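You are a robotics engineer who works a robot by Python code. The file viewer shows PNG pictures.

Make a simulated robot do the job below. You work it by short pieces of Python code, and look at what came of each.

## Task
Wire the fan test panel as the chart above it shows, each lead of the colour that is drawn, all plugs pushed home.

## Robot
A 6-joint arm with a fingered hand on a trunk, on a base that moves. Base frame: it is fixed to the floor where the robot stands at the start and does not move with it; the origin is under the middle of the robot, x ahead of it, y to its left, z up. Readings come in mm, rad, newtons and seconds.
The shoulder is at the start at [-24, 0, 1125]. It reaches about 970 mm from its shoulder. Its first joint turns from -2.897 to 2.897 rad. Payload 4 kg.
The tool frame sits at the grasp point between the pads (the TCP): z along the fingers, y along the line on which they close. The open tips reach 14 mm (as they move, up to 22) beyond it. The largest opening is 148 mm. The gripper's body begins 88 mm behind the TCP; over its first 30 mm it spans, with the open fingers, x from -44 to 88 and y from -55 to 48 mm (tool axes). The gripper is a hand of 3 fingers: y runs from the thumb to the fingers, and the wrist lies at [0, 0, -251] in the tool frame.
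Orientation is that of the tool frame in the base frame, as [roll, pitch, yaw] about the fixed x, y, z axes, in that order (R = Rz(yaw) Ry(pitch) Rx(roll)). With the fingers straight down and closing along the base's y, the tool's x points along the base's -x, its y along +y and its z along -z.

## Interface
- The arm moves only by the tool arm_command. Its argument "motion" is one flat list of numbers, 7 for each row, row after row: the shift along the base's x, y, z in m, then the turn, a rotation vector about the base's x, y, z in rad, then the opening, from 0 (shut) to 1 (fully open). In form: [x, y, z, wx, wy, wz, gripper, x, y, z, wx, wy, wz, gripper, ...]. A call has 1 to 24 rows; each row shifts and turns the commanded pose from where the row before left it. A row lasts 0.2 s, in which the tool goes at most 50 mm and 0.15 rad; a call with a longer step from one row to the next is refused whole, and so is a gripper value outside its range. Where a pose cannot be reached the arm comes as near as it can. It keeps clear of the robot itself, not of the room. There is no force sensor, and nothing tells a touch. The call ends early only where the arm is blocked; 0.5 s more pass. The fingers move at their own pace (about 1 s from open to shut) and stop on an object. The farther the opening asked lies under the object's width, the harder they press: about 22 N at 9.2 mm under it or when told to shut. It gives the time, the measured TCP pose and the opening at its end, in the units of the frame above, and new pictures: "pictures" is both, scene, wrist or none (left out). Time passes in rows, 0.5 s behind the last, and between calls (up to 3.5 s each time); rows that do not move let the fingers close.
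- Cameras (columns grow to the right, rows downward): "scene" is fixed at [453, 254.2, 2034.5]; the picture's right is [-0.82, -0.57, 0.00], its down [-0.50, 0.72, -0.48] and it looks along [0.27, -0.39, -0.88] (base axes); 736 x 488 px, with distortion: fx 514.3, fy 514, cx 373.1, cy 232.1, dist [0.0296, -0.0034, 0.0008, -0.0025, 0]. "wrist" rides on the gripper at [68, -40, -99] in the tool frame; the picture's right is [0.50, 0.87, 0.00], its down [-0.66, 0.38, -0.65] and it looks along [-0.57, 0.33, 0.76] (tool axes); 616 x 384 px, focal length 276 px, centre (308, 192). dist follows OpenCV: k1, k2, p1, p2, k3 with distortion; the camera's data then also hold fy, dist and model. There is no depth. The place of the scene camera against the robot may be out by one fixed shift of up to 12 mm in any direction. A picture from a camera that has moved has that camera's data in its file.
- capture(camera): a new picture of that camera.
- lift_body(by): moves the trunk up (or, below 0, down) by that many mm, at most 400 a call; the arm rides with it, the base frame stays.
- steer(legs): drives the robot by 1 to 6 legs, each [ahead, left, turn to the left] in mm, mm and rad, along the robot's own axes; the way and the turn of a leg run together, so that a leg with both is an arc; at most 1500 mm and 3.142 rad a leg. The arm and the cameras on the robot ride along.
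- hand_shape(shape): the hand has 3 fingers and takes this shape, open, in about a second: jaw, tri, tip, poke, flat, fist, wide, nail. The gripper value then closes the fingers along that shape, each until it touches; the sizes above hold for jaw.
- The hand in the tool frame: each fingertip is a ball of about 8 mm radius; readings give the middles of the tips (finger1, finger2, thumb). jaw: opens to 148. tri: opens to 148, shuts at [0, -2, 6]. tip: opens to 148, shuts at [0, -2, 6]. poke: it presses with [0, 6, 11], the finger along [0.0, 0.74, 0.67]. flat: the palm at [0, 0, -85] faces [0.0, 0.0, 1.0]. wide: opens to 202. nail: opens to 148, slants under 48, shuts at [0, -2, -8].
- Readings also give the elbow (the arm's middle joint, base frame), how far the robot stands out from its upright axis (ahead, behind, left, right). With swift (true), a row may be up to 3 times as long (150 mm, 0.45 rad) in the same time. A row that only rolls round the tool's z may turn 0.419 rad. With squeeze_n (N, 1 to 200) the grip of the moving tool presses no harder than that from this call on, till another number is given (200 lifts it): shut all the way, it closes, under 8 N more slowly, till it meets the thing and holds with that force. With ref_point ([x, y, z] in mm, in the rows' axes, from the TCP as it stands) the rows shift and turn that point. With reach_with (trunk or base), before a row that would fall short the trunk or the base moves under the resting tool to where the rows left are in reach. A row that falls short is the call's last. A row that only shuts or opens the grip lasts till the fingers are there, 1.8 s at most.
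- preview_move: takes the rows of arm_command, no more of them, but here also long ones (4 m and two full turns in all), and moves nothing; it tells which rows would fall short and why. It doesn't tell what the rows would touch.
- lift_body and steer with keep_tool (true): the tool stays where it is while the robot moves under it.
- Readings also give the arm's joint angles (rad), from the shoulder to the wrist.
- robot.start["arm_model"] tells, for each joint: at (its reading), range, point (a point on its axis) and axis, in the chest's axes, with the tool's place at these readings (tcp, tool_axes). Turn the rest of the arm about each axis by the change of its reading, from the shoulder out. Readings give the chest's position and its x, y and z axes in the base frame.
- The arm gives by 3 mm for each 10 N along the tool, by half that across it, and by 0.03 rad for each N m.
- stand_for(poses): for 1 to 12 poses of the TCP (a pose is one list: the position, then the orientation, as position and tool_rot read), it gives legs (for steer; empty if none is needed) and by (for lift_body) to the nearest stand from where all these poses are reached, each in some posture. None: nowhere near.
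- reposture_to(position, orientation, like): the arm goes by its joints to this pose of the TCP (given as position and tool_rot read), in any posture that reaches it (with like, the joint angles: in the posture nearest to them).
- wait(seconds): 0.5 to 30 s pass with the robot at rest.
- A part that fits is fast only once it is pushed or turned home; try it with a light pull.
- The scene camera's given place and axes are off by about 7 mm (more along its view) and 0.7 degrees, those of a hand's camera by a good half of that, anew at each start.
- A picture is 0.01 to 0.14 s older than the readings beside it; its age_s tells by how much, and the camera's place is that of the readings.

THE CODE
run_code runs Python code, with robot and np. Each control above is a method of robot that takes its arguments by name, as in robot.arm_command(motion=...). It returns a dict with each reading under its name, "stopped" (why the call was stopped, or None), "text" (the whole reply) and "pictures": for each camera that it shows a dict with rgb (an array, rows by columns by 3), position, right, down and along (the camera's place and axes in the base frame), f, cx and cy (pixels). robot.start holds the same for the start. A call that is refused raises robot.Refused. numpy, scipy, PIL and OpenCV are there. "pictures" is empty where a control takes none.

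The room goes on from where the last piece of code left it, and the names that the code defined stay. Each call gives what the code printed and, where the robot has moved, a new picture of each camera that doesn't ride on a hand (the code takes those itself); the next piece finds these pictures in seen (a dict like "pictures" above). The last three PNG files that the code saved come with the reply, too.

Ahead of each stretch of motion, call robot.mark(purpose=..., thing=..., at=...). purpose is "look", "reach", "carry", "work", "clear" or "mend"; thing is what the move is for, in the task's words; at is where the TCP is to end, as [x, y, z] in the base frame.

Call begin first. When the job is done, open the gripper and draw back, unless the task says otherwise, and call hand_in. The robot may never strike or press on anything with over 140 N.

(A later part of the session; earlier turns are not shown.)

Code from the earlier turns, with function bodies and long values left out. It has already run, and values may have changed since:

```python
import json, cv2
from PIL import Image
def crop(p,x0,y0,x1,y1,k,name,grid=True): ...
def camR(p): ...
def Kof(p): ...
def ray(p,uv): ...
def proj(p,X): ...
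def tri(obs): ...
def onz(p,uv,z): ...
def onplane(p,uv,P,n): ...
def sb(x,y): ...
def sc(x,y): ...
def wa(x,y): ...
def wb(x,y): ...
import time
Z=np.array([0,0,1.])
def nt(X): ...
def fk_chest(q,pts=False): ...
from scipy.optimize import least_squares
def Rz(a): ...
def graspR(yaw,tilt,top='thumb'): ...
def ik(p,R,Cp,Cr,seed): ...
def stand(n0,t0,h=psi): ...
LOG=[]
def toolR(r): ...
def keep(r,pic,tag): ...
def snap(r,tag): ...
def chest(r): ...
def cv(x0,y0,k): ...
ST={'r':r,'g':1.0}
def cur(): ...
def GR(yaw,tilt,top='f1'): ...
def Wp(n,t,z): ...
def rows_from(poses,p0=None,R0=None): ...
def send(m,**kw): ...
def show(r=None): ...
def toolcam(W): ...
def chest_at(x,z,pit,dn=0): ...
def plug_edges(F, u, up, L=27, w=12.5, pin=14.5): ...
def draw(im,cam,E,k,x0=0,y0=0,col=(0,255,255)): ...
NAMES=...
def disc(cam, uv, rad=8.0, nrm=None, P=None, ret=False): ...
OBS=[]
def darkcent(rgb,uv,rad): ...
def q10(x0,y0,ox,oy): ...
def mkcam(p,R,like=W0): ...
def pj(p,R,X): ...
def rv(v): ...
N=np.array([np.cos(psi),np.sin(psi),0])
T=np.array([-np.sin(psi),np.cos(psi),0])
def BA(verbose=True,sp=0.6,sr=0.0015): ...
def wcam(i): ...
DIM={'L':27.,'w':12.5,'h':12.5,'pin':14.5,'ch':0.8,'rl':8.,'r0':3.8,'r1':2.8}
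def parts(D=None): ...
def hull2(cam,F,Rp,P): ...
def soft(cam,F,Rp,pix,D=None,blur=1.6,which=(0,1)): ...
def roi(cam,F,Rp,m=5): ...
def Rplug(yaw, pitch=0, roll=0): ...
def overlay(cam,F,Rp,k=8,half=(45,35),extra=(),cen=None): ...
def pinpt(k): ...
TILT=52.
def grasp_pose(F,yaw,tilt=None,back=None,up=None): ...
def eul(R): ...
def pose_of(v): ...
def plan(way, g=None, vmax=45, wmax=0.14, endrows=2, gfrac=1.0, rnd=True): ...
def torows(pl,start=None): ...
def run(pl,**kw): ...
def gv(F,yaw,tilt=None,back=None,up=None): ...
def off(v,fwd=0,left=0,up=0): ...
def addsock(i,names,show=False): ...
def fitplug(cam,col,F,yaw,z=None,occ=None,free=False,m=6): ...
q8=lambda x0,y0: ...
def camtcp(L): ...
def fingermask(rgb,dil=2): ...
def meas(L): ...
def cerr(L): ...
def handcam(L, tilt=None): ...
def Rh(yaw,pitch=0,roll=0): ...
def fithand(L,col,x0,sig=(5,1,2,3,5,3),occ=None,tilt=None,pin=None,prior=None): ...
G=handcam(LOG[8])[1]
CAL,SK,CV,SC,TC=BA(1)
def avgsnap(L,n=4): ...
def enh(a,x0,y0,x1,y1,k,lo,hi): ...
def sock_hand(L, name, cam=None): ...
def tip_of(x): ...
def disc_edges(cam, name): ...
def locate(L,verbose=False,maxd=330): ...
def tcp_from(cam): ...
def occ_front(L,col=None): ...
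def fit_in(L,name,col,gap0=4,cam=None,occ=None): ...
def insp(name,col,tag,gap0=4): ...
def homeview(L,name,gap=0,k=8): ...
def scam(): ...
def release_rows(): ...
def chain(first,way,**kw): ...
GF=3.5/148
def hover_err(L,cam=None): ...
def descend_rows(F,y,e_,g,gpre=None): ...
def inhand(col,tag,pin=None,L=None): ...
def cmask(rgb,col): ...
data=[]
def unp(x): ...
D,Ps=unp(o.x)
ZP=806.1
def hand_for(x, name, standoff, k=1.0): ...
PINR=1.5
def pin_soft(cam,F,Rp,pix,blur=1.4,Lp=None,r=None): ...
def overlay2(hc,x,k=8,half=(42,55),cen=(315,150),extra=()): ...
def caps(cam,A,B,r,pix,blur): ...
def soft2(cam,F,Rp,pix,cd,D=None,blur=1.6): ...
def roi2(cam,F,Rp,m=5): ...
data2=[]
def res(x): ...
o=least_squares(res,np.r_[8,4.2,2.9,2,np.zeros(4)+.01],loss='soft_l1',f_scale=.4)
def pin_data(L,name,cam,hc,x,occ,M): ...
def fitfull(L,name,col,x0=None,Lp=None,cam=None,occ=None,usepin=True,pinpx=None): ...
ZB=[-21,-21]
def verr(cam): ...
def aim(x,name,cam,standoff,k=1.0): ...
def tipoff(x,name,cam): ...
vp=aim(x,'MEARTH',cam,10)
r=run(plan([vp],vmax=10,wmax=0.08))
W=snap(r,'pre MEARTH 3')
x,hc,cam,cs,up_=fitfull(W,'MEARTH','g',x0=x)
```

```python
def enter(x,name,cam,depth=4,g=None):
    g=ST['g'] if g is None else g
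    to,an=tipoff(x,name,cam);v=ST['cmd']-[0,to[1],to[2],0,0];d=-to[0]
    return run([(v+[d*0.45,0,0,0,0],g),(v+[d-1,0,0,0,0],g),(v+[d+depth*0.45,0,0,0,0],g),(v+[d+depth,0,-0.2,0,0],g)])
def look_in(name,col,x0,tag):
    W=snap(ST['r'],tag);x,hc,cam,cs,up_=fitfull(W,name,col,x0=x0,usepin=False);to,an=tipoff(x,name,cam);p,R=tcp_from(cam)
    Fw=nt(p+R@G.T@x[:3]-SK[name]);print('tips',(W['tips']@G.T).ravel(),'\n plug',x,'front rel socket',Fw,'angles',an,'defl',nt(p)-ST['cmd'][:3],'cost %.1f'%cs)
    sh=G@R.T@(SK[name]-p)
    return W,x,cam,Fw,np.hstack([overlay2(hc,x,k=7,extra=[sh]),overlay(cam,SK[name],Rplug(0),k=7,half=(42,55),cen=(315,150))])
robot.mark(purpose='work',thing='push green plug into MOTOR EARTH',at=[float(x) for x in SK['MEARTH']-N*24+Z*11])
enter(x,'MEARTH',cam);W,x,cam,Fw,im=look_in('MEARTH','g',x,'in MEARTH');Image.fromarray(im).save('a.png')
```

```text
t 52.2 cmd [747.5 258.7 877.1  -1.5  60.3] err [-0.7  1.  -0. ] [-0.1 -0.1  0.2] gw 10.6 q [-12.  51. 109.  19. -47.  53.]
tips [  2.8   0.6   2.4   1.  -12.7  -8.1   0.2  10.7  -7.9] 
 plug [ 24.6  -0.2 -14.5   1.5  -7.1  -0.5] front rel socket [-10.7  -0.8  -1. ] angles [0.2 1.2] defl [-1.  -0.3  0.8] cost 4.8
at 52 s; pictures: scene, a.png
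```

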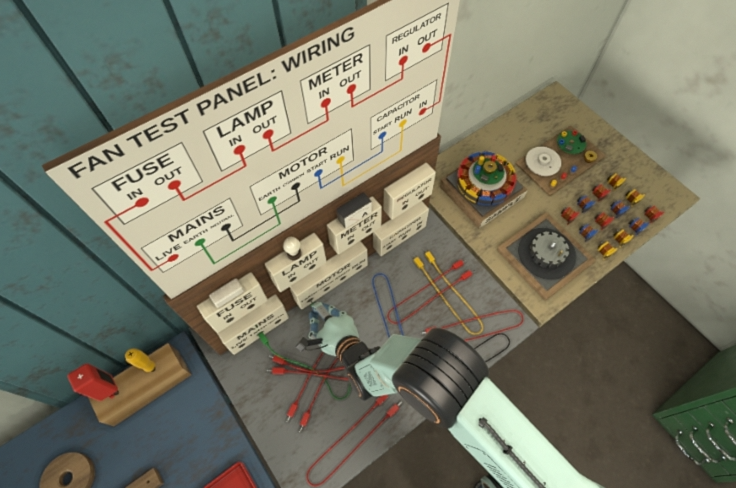

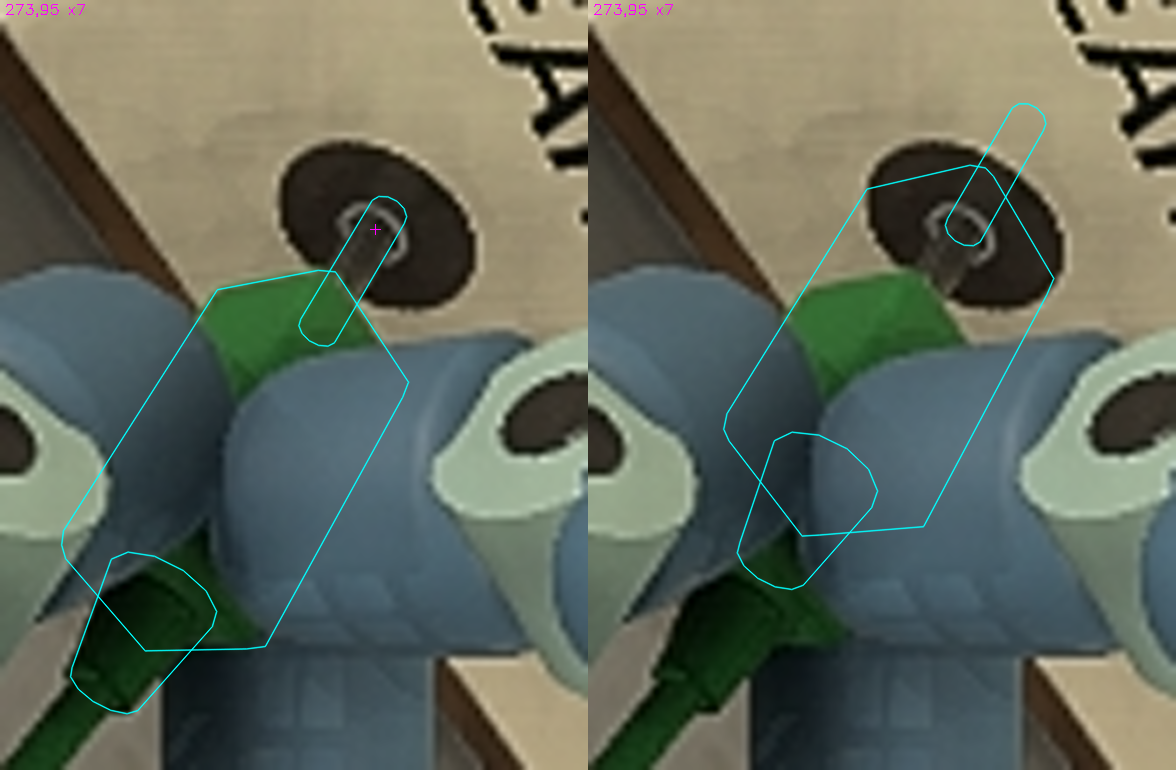

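```python
def push(gap,over=6.0,g=None,dz=-0.3,dt=0):
    g=ST['g'] if g is None else g;v=ST['cmd'].copy();ST['neutral']=v+[gap,dt,0,0,0];tot=gap+over;n=max(2,int(np.ceil(tot/3.5)))
    return run([(v+[tot*a,dt*a,dz*over*min(1,a*1.3),0,0],g) for a in np.arange(1,n+1)/n]+[(v+[tot,dt,dz*over,0,0],g)])
push(-Fw[0]);W,x,cam,Fw,im=look_in('MEARTH','g',x,'push MEARTH');Image.fromarray(im).save('a.png')
```

```text
t 53.6 cmd [764.2 258.7 875.3  -1.5  60.3] err [-4.3  1.4  3.2] [-0.  -0.   0.2] gw 12.6 q [-12.  52. 107.  19. -45.  53.]
tips [  1.5  -0.6   2.3   0.6 -12.2  -6.7   0.2  10.7  -7.9] 
 plug [ 22.8   0.2 -14.1   2.2  -5.6  -7. ] front rel socket [-0.1 -0.1 -0.1] angles [1.  2.8] defl [-5.2 -0.   3.4] cost 13.4
at 54 s; pictures: scene, a.png
```

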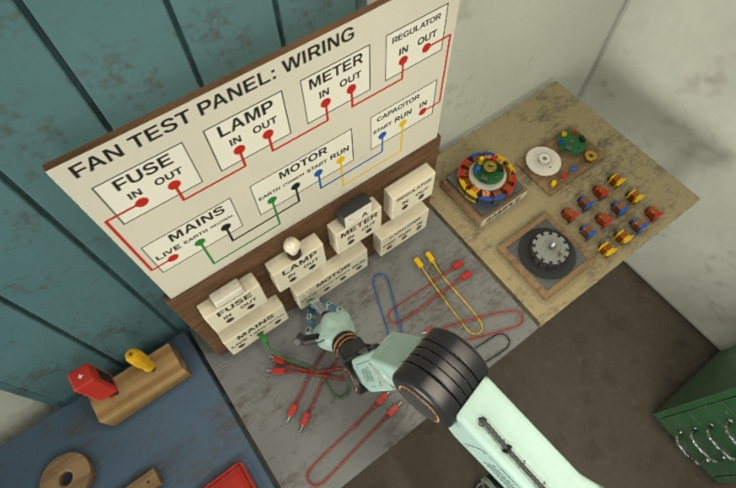

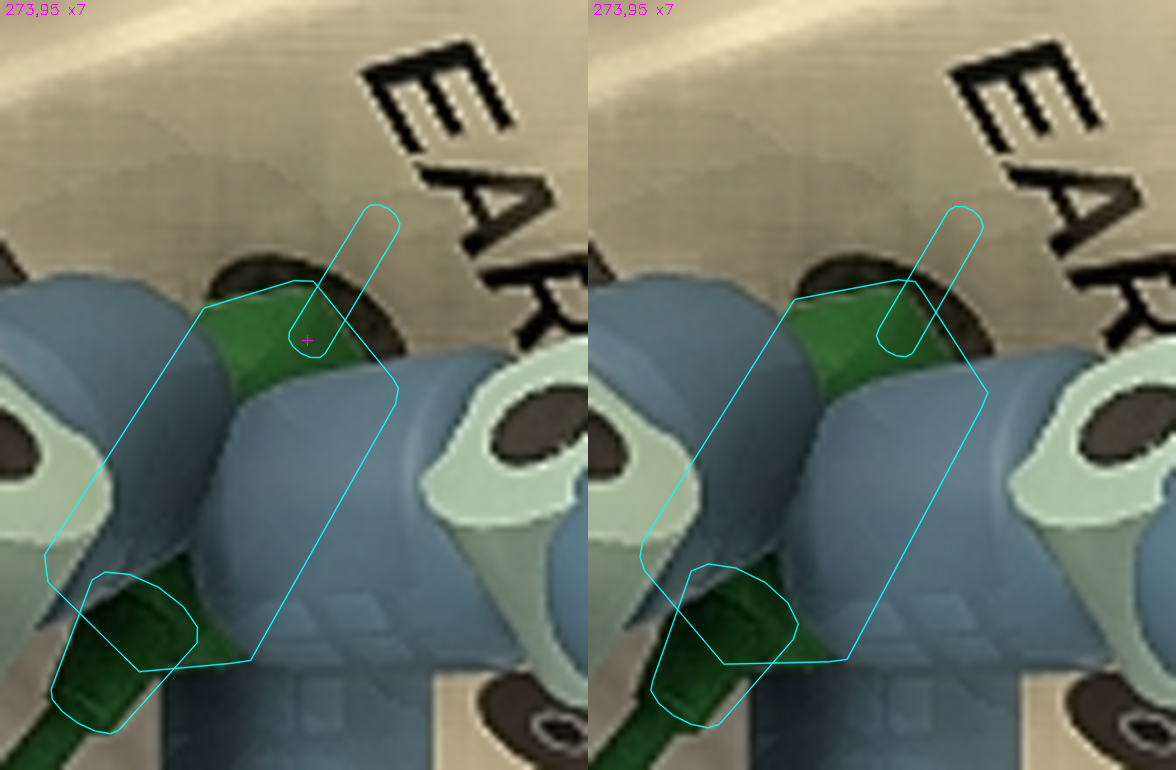

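```python
def press_pull(name,extra=1.5):
    v=ST['cmd'].copy();g=ST['g']
    return v,g
v=ST['cmd'].copy();g=ST['g']
r=run([(v+[1.8,0,-0.3,0,0],g),(v+[1.8,0,-0.3,0,0],g)]);W,x,cam,Fw,a=look_in('MEARTH','g',x,'push2 MEARTH')
p=nt(tcp_from(cam)[0]);vn=ST['cmd'].copy();vn[0]=p[0];vn[2]=ST['neutral'][2]
robot.mark(purpose='work',thing='light pull on green plug in MOTOR EARTH',at=[float(x) for x in Wp(*vn[:3])])
r=run([(vn,g),(vn+[-2.3,0,0.5,0,0],g)]);W,x,cam,Fw,b=look_in('MEARTH','g',x,'pull MEARTH')
Image.fromarray(np.hstack([a[:,588:],b[:,588:]])).save('a.png')
```

```text
t 54.0 cmd [766.  258.7 875.   -1.5  60.3] err [-5.8  1.4  3.6] [-0.  -0.   0.3] gw 12.5 q [-12.  52. 107.  19. -45.  53.]
tips [  1.5  -0.6   2.3   0.6 -12.2  -6.7   0.2  10.7  -7.9] 
 plug [ 22.7  -0.2 -14.4   1.4  -6.7  -1.1] front rel socket [ 0.1 -0.4 -0.3] angles [0.1 1.7] defl [-6.8  0.1  3.8] cost 13.4
t 54.9 cmd [756.9 258.7 877.6  -1.5  60.3] err [1.1 0.4 0.9] [-0.1 -0.1  0.2] gw 11.6 q [-12.  51. 107.  19. -46.  53.]
tips [  1.3  -0.9   2.4   1.  -12.4  -5.9   0.2  10.7  -7.9] 
 plug [ 23.8  -0.2 -14.2   1.8  -7.4  -1.7] front rel socket [ 0.1 -0.5  0.4] angles [0.5 1.1] defl [1.2 0.  1.5] cost 11.0
at 55 s; pictures: scene, a.png
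```

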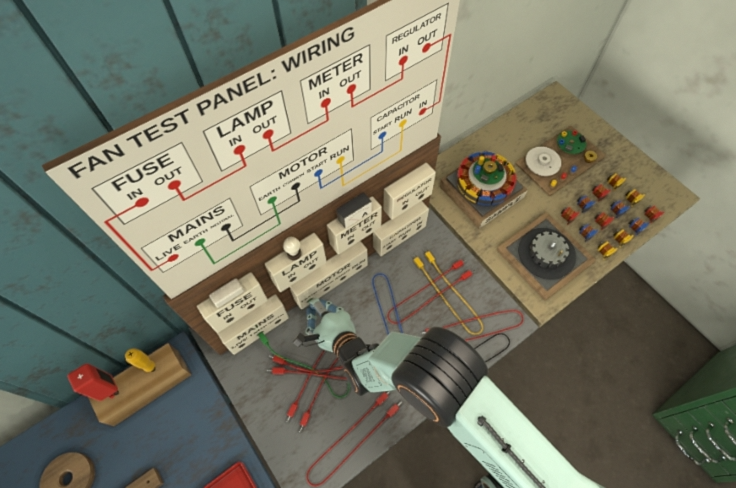

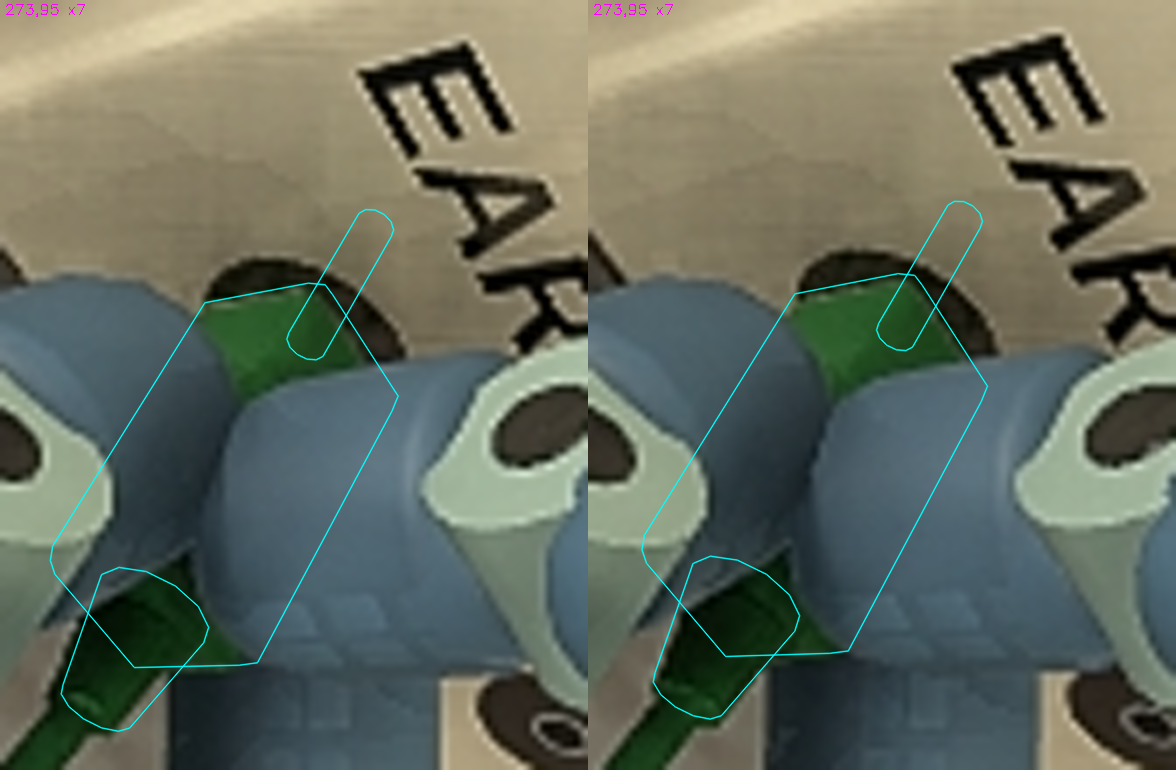

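```python
def topview(cam,n0=400,n1=800,t0=-200,t1=540,k=2,z=806,name=None,marks=()):
    nn,tt=np.meshgrid(np.arange(n1,n0,-1/k),np.arange(t1,t0,-1/k),indexing='ij');X=nn[...,None]*N+tt[...,None]*T+z*Z
    Xc=(X-np.array(cam['position']))@camR(cam);zc=np.maximum(Xc[...,2],1);a,b=Xc[...,0]/zc,Xc[...,1]/zc
    if 'dist' in cam:
        k1,k2,p1,p2,_=cam['dist'];r2=a*a+b*b;f_=1+k1*r2+k2*r2*r2;a,b=a*f_+2*p1*a*b+p2*(r2+2*a*a),b*f_+p1*(r2+2*b*b)+2*p2*a*b
    im=cv2.remap(cam['rgb'],(cam['cx']+cam['f']*a).astype(np.float32),(cam['cy']+cam.get('fy',cam['f'])*b).astype(np.float32),cv2.INTER_CUBIC)
    st=50 if k<4 else 20
    for n_ in range(int(np.ceil(n0/st))*st,n1,st):
        for t_ in range(int(np.ceil(t0/st))*st,t1,st): cv2.drawMarker(im,(int((t1-t_)*k),int((n1-n_)*k)),(255,0,255),cv2.MARKER_CROSS,5,1)
        cv2.putText(im,str(n_),(2,int((n1-n_)*k)+4),0,0.45,(255,0,255),1)
    for t_ in range(int(np.ceil(t0/st))*st,t1,st): cv2.putText(im,str(t_),(int((t1-t_)*k)-14,14),0,0.45,(255,0,255),1)
    for F_,y_ in marks:
        a_=nt(F_);b_=nt(F_-Rplug(y_)[:,0]*28);cv2.arrowedLine(im,(int((t1-b_[1])*k),int((n1-b_[0])*k)),(int((t1-a_[1])*k),int((n1-a_[0])*k)),(0,255,255),1)
    if name: Image.fromarray(im).save(name)
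    return im
def released(name,col):
    W=snap(ST['r'],'released '+name);cam=locate(W);occ=fingermask(W['rgb'],2);M=cmask(W['rgb'],col)
    pix=roi2(cam,SK[name],Rplug(0),4);pix=pix[occ[pix[:,1],pix[:,0]]==0];pix=pix[np.linalg.norm(pix-pj(cam['position'],cam['R'],SK[name]),axis=1)>14];mm=M[pix[:,1],pix[:,0]]
    o=least_squares(lambda x:np.r_[soft2(cam,SK[name]-N*x[0],Rplug(x[1],0,x[2]),pix,x[3])-mm,x[1:]*[.5,.05,1]],np.zeros(4)+.01,loss='soft_l1',f_scale=.4);print(name,'gap,yaw,roll',np.round(o.x[:3],2).tolist())
    return overlay(cam,SK[name],Rplug(0),k=7,half=(42,50),cen=(308,140))
robot.mark(purpose='clear',thing='green plug in MOTOR EARTH',at=[float(x) for x in Wp(744,259,892)])
run(release_rows());Image.fromarray(released('MEARTH','g')).save('a.png');topview(scam(),name='b.png');
```

```text
t 56.4 cmd [743.9 258.7 891.6  -1.5  60.3] err [ 0.3  0.3 -0.8] [-0.1  0.   0.1] gw 23.5 q [-12.  49. 111.  19. -46.  53.]
MEARTH gap,yaw,roll [0.79, -0.45, -2.49]
at 56 s; pictures: scene, a.png, b.png
```

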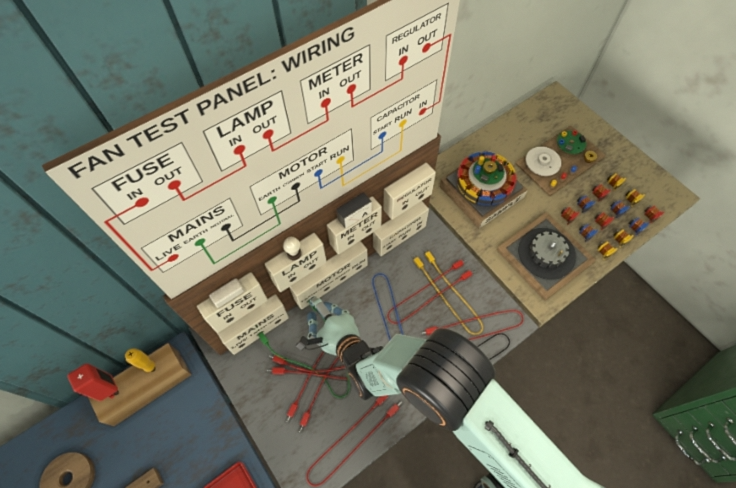

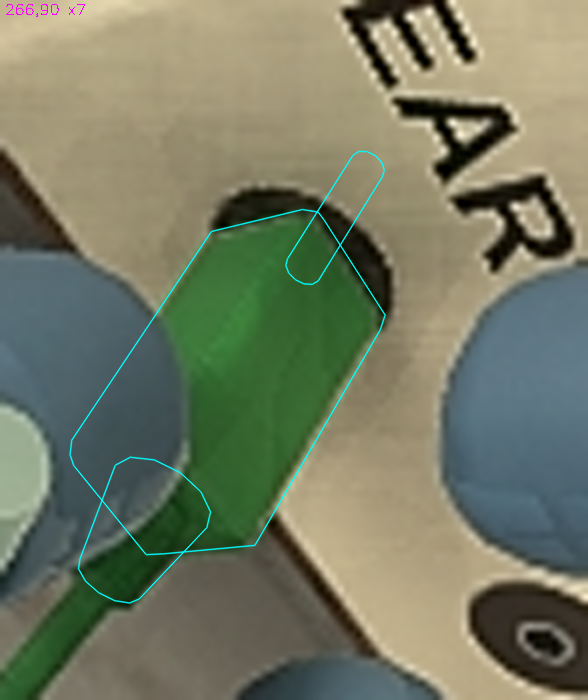

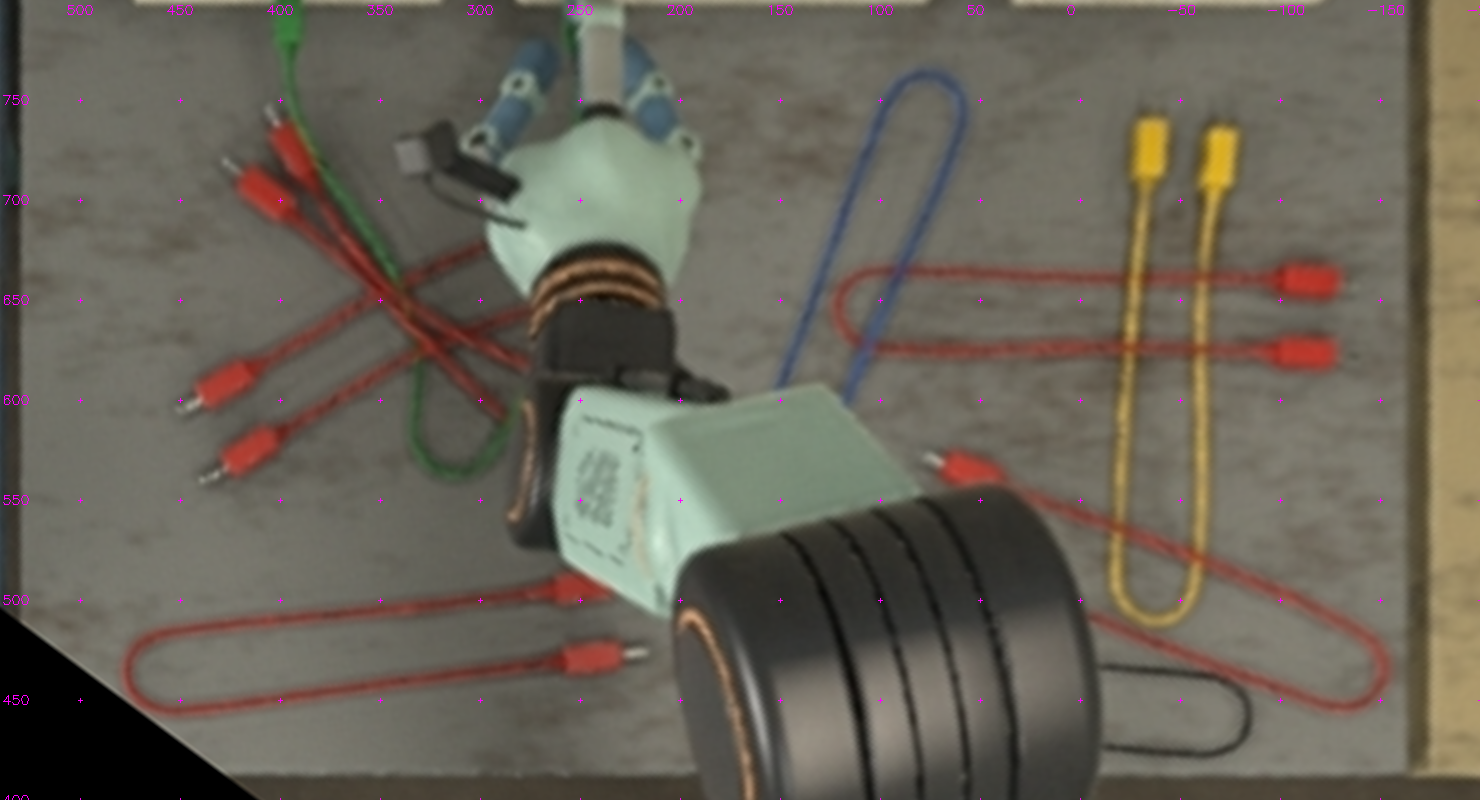

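```python
def gapfit(W,name,col):
    cam=locate(W);occ=fingermask(W['rgb'],2);M=cmask(W['rgb'],col)
    pix=roi2(cam,SK[name],Rplug(0),4);pix=pix[occ[pix[:,1],pix[:,0]]==0];pix=pix[np.linalg.norm(pix-pj(cam['position'],cam['R'],SK[name]),axis=1)>14];mm=M[pix[:,1],pix[:,0]]
    o=least_squares(lambda x:np.r_[soft2(cam,SK[name]-N*x[0],Rplug(x[1],0,x[2]),pix,x[3])-mm,x[1:]*[.5,.05,1]],np.zeros(4)+.01,loss='soft_l1',f_scale=.4);return np.round(o.x[:3],2).tolist()
print(gapfit(LOG[24],'EARTH','g'))
BACK=22.6
def fittable(cam,col,F,yaw,occ=None):
    M=cmask(cam['rgb'],col);occ=fingermask(cam['rgb'],2) if occ is None else occ;x=np.r_[F[0],F[1],yaw,0.]
    for it,bl in enumerate([8,4,2.2,1.6]):
        P_=lambda x:(np.array([x[0],x[1],ZP]),Rplug(x[2]))
        pix=roi2(cam,*P_(x),[9,6,5,4][it]);pix=pix[occ[pix[:,1],pix[:,0]]==0];mm=(cv2.GaussianBlur(M,(0,0),bl/3.5) if it<2 else M)[pix[:,1],pix[:,0]]
        o=least_squares(lambda x:np.r_[soft2(cam,*P_(x),pix,x[3],blur=bl)-mm,2*x[3]],x+1e-3,loss='soft_l1',f_scale=.4,max_nfev=30);x=o.x
    return P_(x)[0],x[2],np.sqrt(np.mean(o.fun**2))
def hover_look(col,F,y,tag):
    W=snap(ST['r'],tag);cam=locate(W,True);F,y,e=fittable(cam,col,F,y);print('plug',nt(F),round(y,1),'rms %.3f'%e)
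    im=cv2.resize(W['rgb'],None,fx=2,fy=2,interpolation=cv2.INTER_CUBIC);o=overlay(cam,F,Rplug(y),k=8,half=(40,48));Image.fromarray(np.hstack([im,o])).save('a.png');return cam,F,y
def mk(purpose,thing,v): robot.mark(purpose=purpose,thing=thing,at=[float(a) for a in Wp(*v[:3])])
F=Wp(738,-35,ZP);y=-2;vg=gv(F,y);mk('reach','yellow lead, first plug',vg)
r=run(plan([[700,235,915,-2,55],[685,10,895,-2,TILT],off(vg,-14,10,30)],g=25/148));cam,F,y=hover_look('y',F,y,'hover y1')
```

```text
[0.57, -0.9, -1.78]
t 58.7 cmd [701.8 -23.7 848.1  -2.   52. ] err [-1.  -0.3 -1.5] [-0.2 -0.3  0.4] gw 24.6 q [ 24.  51. 110. -27. -41.  70.]
  locate {'CRUN': 34, 'CIN': 48} [-1.7  1.6  1. ] [ 0.4 -0.4 -1.1]
plug [739.1 -34.4 806.1] -2.4 rms 0.105
at 59 s; pictures: scene, a.png
```

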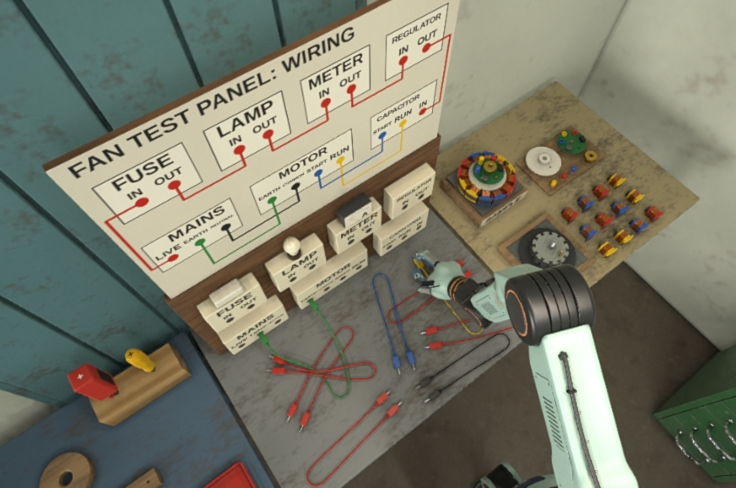

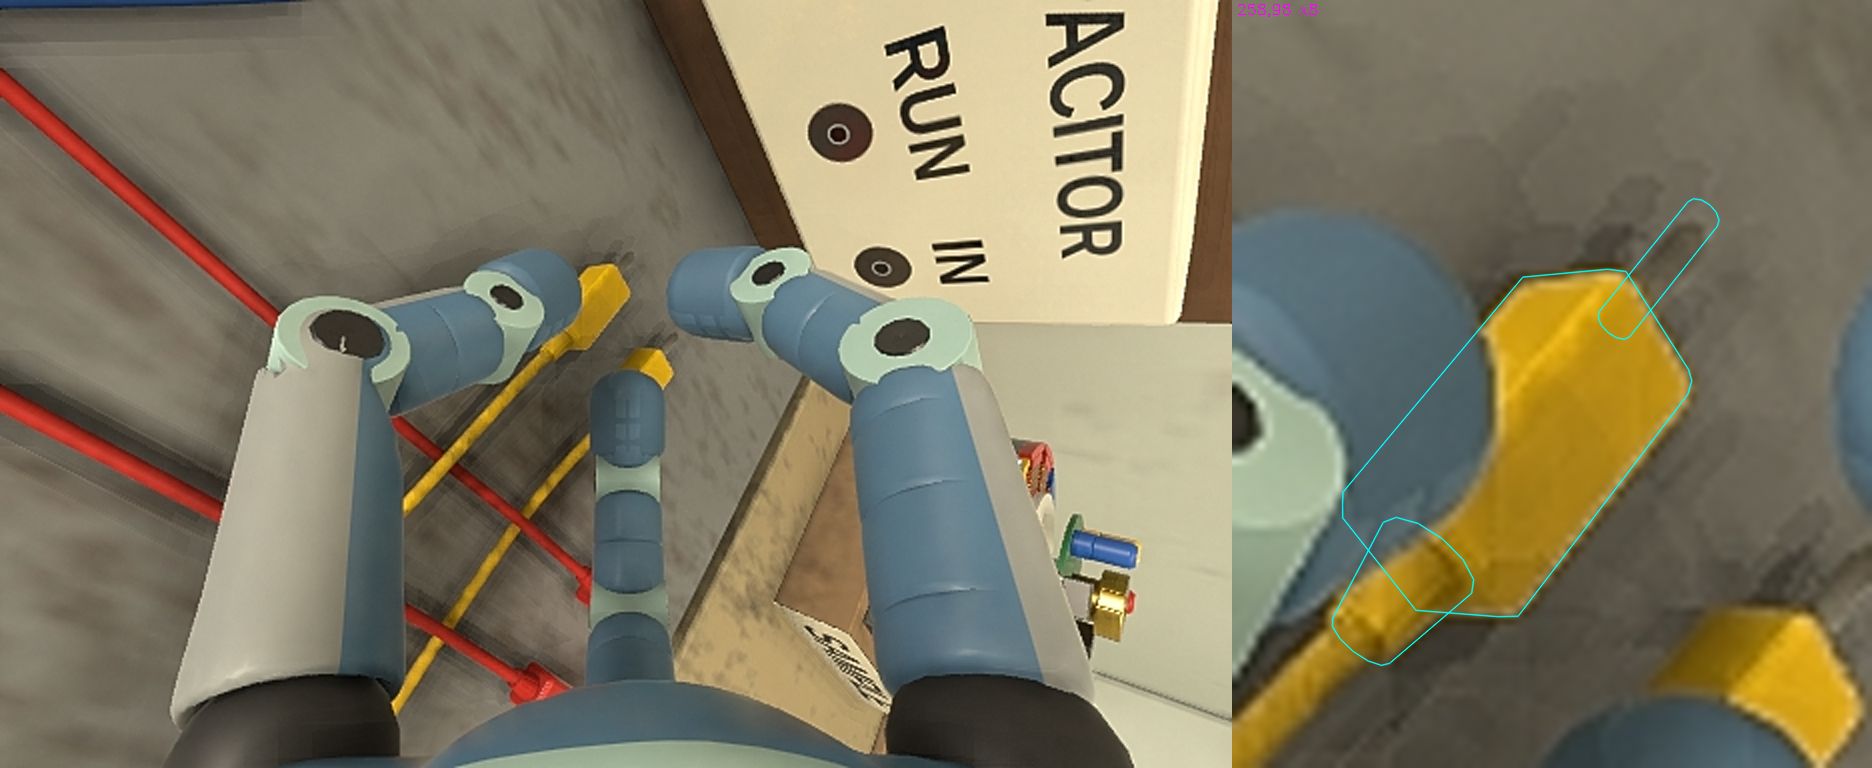

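```python
def autoadd(i,minpts=36):
    cam=locate(LOG[i])
    for k,n_ in cam['used'].items():
        if n_<minpts or any(o[0]==i and o[1]==k for o in OBS): continue
        e=disc_edges(cam,k);d=np.c_[(e-[308,192])/276.1,np.ones(len(e))]@cam['R'].T;X=cam['position']+d*(((SK[k]-cam['position'])@N)/(d@N))[:,None]-SK[k];P2=np.c_[X@T,X[:,2]]
        o=least_squares(lambda c:np.linalg.norm(P2-c[:2],axis=1)-c[2],[0,0,8.5],loss='soft_l1',f_scale=.15);OBS.append((i,k,pj(cam['position'],cam['R'],SK[k]+T*o.x[0]+Z*o.x[1])))
ih=len(LOG)-1
for i in (18,25,30,32,ih): autoadd(i)
t0=time.time();CAL,SK,CV,SC,TC=BA(1);print(time.time()-t0,TC[0])
cam=locate(LOG[ih],True);F,y,e=fittable(cam,'y',F,y);print(nt(F),y)
def grab(col,F,y,cam,thing,target):
    e_=hover_err(LOG[-1],cam);print('hover err',e_)
    r=run(descend_rows(F,y,e_,GF));Wc=snap(r,'closed');print('closed tips',(Wc['tips']@G.T).ravel())
    robot.mark(purpose='carry',thing=thing,at=[float(a) for a in SK[target]-N*24+Z*12])
    v0=ST['cmd'];r=run([(off(v0,0,0,4),GF),(off(v0,0,0,11),GF),(off(v0,-2,0,22),GF)]);W=snap(r,'lift')
    x,hc,cam,cs,_=fitfull(W,None,col,x0=[23.5,0,-14,1,-6,0]);print('tips',(W['tips']@G.T).ravel(),'\n plug',x,'cost %.1f'%cs)
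    Image.fromarray(np.hstack([cv2.resize(W['rgb'],None,fx=2,fy=2,interpolation=cv2.INTER_CUBIC),overlay2(hc,x,k=8,half=(40,48),cen=(312,158))])).save('a.png');return x
x=grab('y',F,y,cam,'yellow lead, first plug to MOTOR RUN','MRUN')
```

```text
he [-2.5  2.8 -3.3  1.5  3.3  4.9] +- [0.3 0.6 0.7 1.2 1.  1.6]
sc [-1.9  4.3  2.  -7.8  3.   8.6] +- [2.8 3.3 2.2 2.4 2.6 2.1]
n 783.62 +- 0.54
yaw 1.89 +- 2.01
zl 868.38 +- 0.65
zu 1028.13 +- 0.67
zp 806.13 +- 0.84
t [444.7 396.6 348.8 259.  211.  163.1 115.1  20.7 -27.3 -76.1 430.8 382.8 281.3 232.7 131.3  83.3 -19.1 -67. ] +- 
cost 32.011661566712526 278 []
7.622254848480225 [  67.2  -42.  -103.7]
  locate {'CRUN': 34, 'CIN': 48} [-1.6  2.   1. ] [ 0.7 -0.6 -1.4]
[739.2 -34.1 806.1] -2.2163162856048113
hover err [-1.7 -0.1 -0.5  0.   0. ]
t 60.9 cmd [718.3 -33.  819.3  -2.2  52. ] err [ 0.4 -0.2 -0.1] [ 0.1 -0.1 -0.1] gw 13.1 q [ 23.  56. 104. -27. -40.  71.]
closed tips [  3.6  -1.4   4.3   1.2 -13.7  -6.4   0.4  10.5  -8.4]
t 62.1 cmd [716.3 -33.  841.3  -2.2  52. ] err [ 0.4  1.7 -0.3] [ 0.1 -0.1 -0.1] gw 13.0 q [ 24.  53. 107. -28. -39.  72.]
tips [  2.7   0.    2.7   0.6 -12.9  -7.3   0.4  10.5  -8.4] 
 plug [ 20.1  -0.2 -13.9   1.9  -9.7  -0.5] cost 3.4
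at 62 s; pictures: scene, a.png
```

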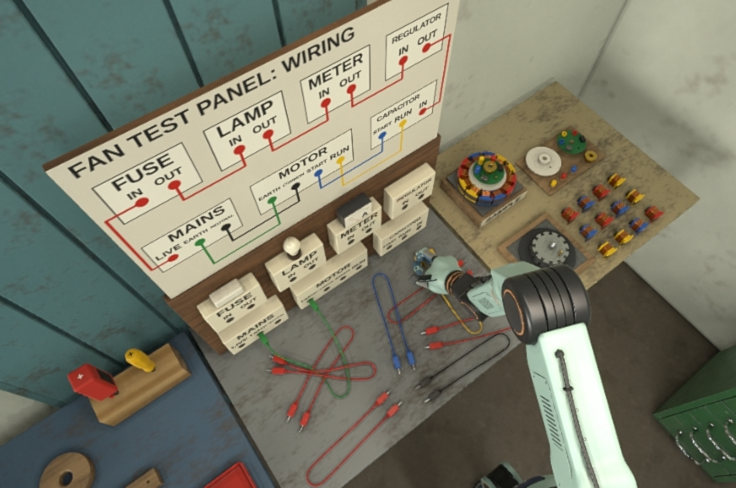

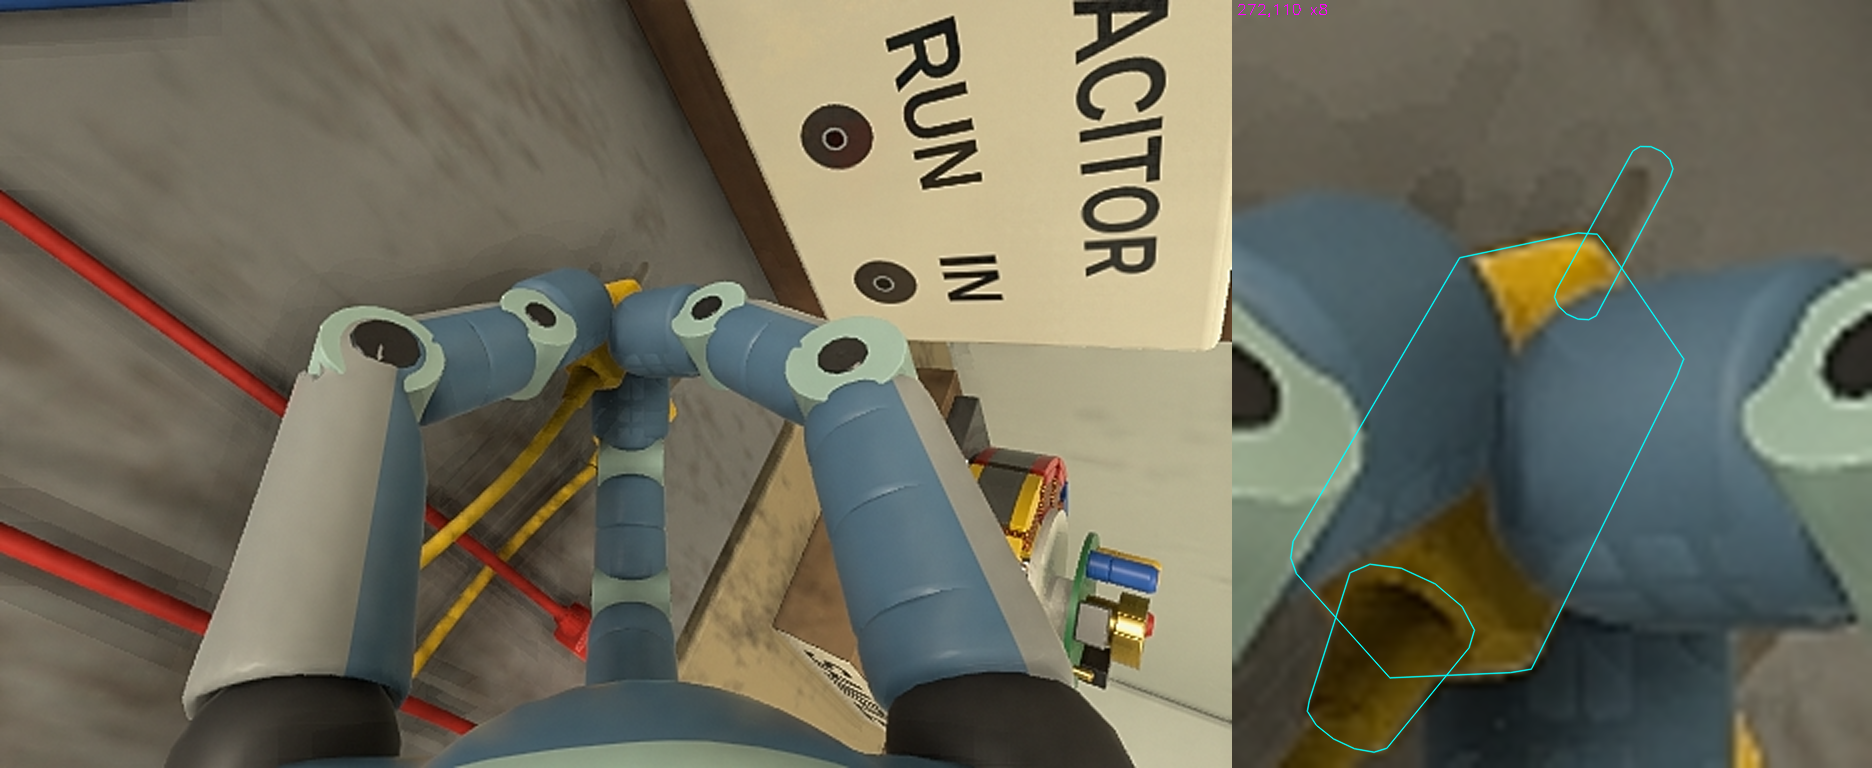

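```python
def pre_look(name,col,x0,tag,**kw):
    W=snap(ST['r'],tag);x,hc,cam,cs,up_=fitfull(W,name,col,x0=x0,**kw);to,an=tipoff(x,name,cam)
    print('tips',(W['tips']@G.T).ravel(),'\n plug',x,'cost %.1f'%cs,'pin used',up_,cam['used'],'\n tip rel socket',to,'angles',an)
    p,R=tcp_from(cam);sh=G@R.T@(SK[name]-p)
    Image.fromarray(np.hstack([cv2.resize(W['rgb'],None,fx=2,fy=2,interpolation=cv2.INTER_CUBIC),overlay2(hc,x,k=7,half=(42,55),extra=[sh])[:768]])).save('a.png');return W,x,cam,to,an
vp=hand_for(x,'MRUN',12)-[0,0,1.0,0,0];print(vp)
r=run(plan([[700,-15,875,-2,56],[705,95,884,-2,vp[4]],vp],vmax=30));W,x,cam,to,an=pre_look('MRUN','y',x,'pre MRUN')
```

```text
[735.6 116.1 877.7  -1.9  61.7]
t 64.3 cmd [735.6 116.1 877.7  -1.9  61.7] err [0.  0.3 1.1] [-0.1  0.2  0. ] gw 12.3 q [  6.  50. 114.  -2. -52.  61.]
tips [  2.7   0.    2.7  -0.2 -11.3  -8.2  -0.2  11.1  -8.2] 
 plug [ 20.1  -0.5 -15.5   0.3 -12.6  -1. ] cost 10.8 pin used True {'MSTART': 48, 'MRUN': 48, 'CSTART': 27, 'CRUN': 23} 
 tip rel socket [-10.9  -0.3  -2.6] angles [-1.6 -3. ]
at 64 s; pictures: scene, a.png
```

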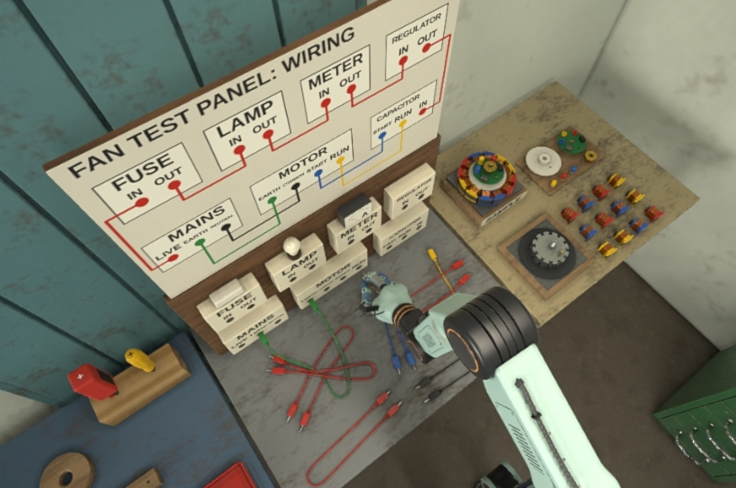

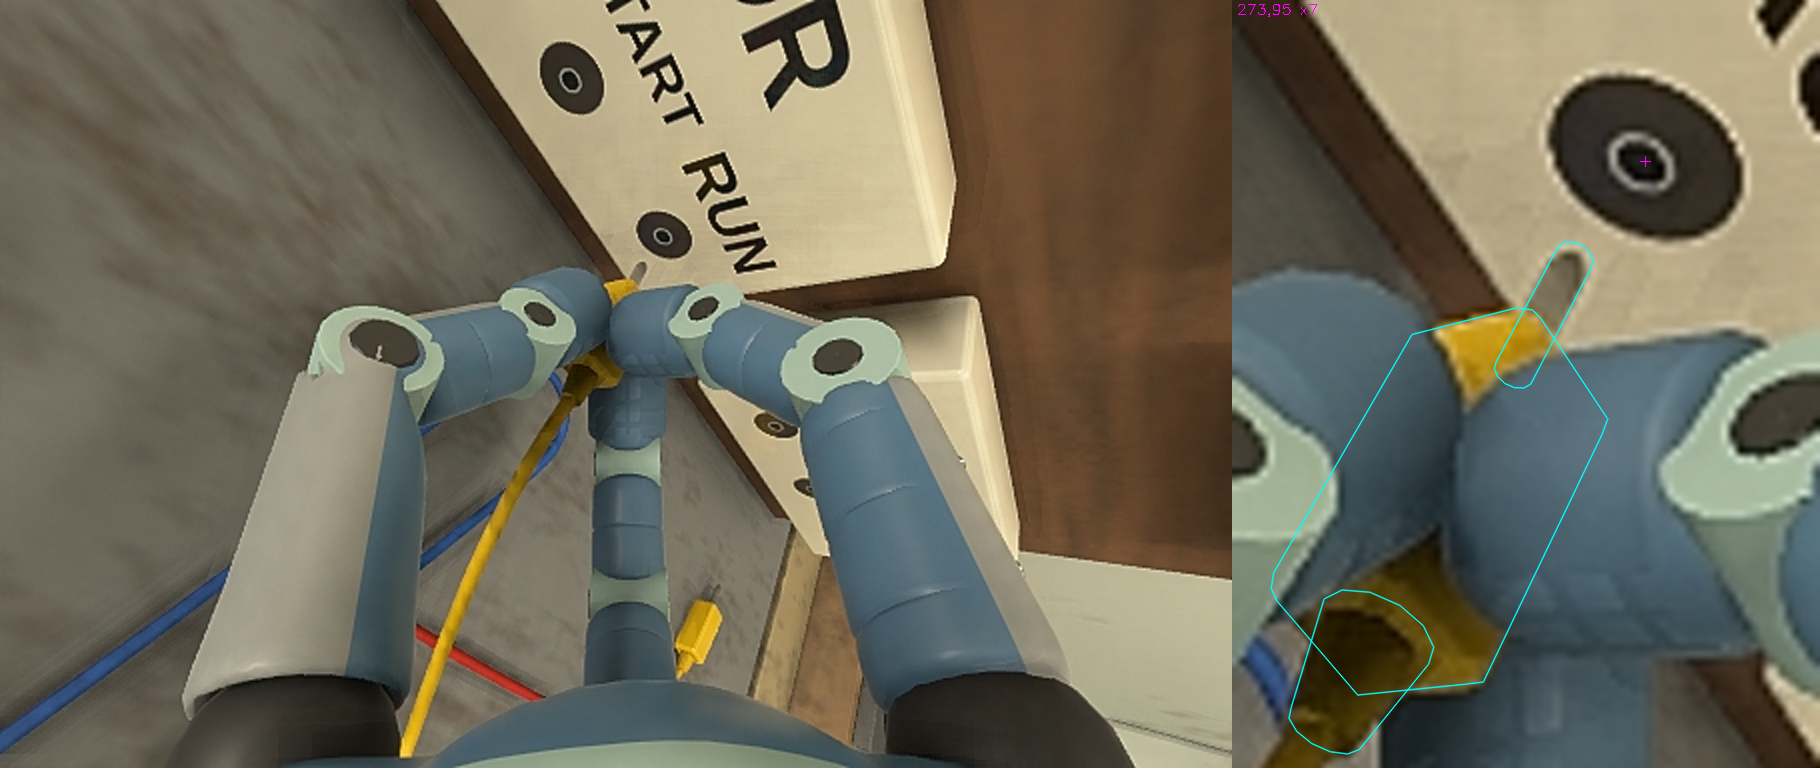

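```python
def enter2(x,name,cam,depth=4,k=1.0,bias=(0,0,0)):
    g=ST['g'];to,an=tipoff(x,name,cam);d=-to[0];b=np.r_[bias,0,0]
    A=lambda s_:aim(x,name,cam,s_,k)+b
    return run([(A(d*0.7),g),(A(d*0.35),g),(A(1),g),(A(-depth*0.45),g),(A(-depth),g)])
x[3]=0.9;x[1]=-0.3;x[2]=-15.2;x[4]=-12.2
mk('work','push yellow plug into MOTOR RUN',np.r_[nt(SK['MRUN'])+[-21,0,11]])
enter2(x,'MRUN',cam);W,x,cam,Fw,im=look_in('MRUN','y',x,'in MRUN');Image.fromarray(im).save('a.png')
```

```text
t 65.9 cmd [750.1 115.4 878.2  -0.9  64.2] err [-0.7  0.2 -0. ] [ 0.1 -0.2  0. ] gw 12.8 q [  6.  52. 112.  -5. -54.  62.]
tips [  2.7   0.    2.7  -0.2 -11.3  -8.2  -0.2  11.1  -8.2] 
 plug [ 20.   -0.1 -14.2   1.3 -10.3  -0.8] front rel socket [-10.6  -0.3   0.5] angles [0.4 2. ] defl [ 0.5 -0.1  0.2] cost 4.9
at 66 s; pictures: scene, a.png
```

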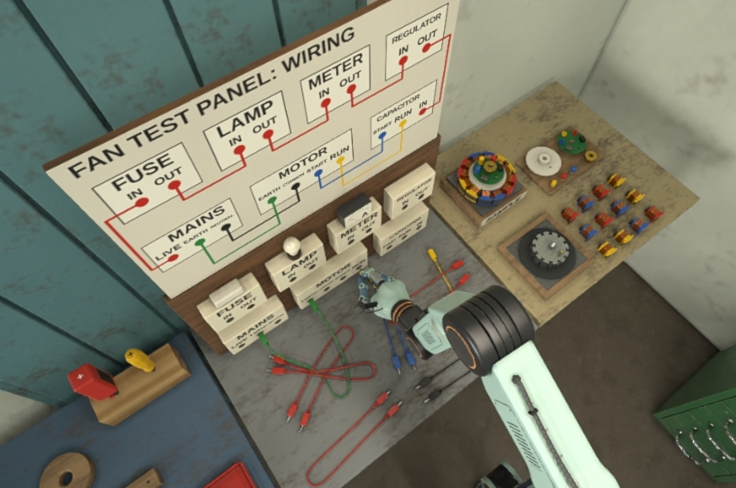

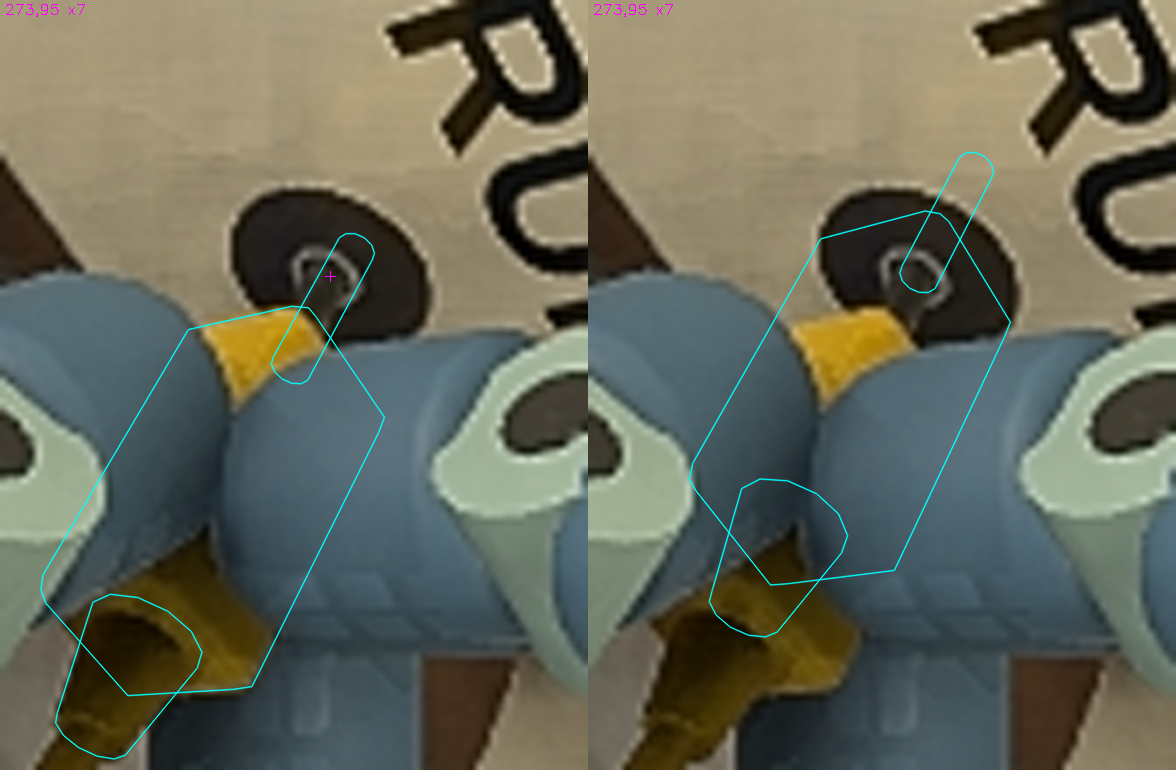

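```python
push(-Fw[0],over=6.8,dz=-0.22);W,x,cam,Fw,im=look_in('MRUN','y',x,'push MRUN');Image.fromarray(im).save('a.png')
```

```text
t 67.7 cmd [767.4 115.4 876.7  -0.9  64.2] err [-4.4  0.3  1.7] [ 0.1 -0.1  0.1] gw 13.4 q [  6.  53. 109.  -4. -52.  62.]
tips [  2.7   0.    2.7  -0.2 -11.3  -8.2   0.8  10.5  -7. ] 
 plug [ 19.5  -0.2 -14.    2.5  -8.7  -1.5] front rel socket [ 1.4 -0.1  0.3] angles [1.5 3.5] defl [-4.3  0.2  1.4] cost 13.6
at 68 s; pictures: scene, a.png
```

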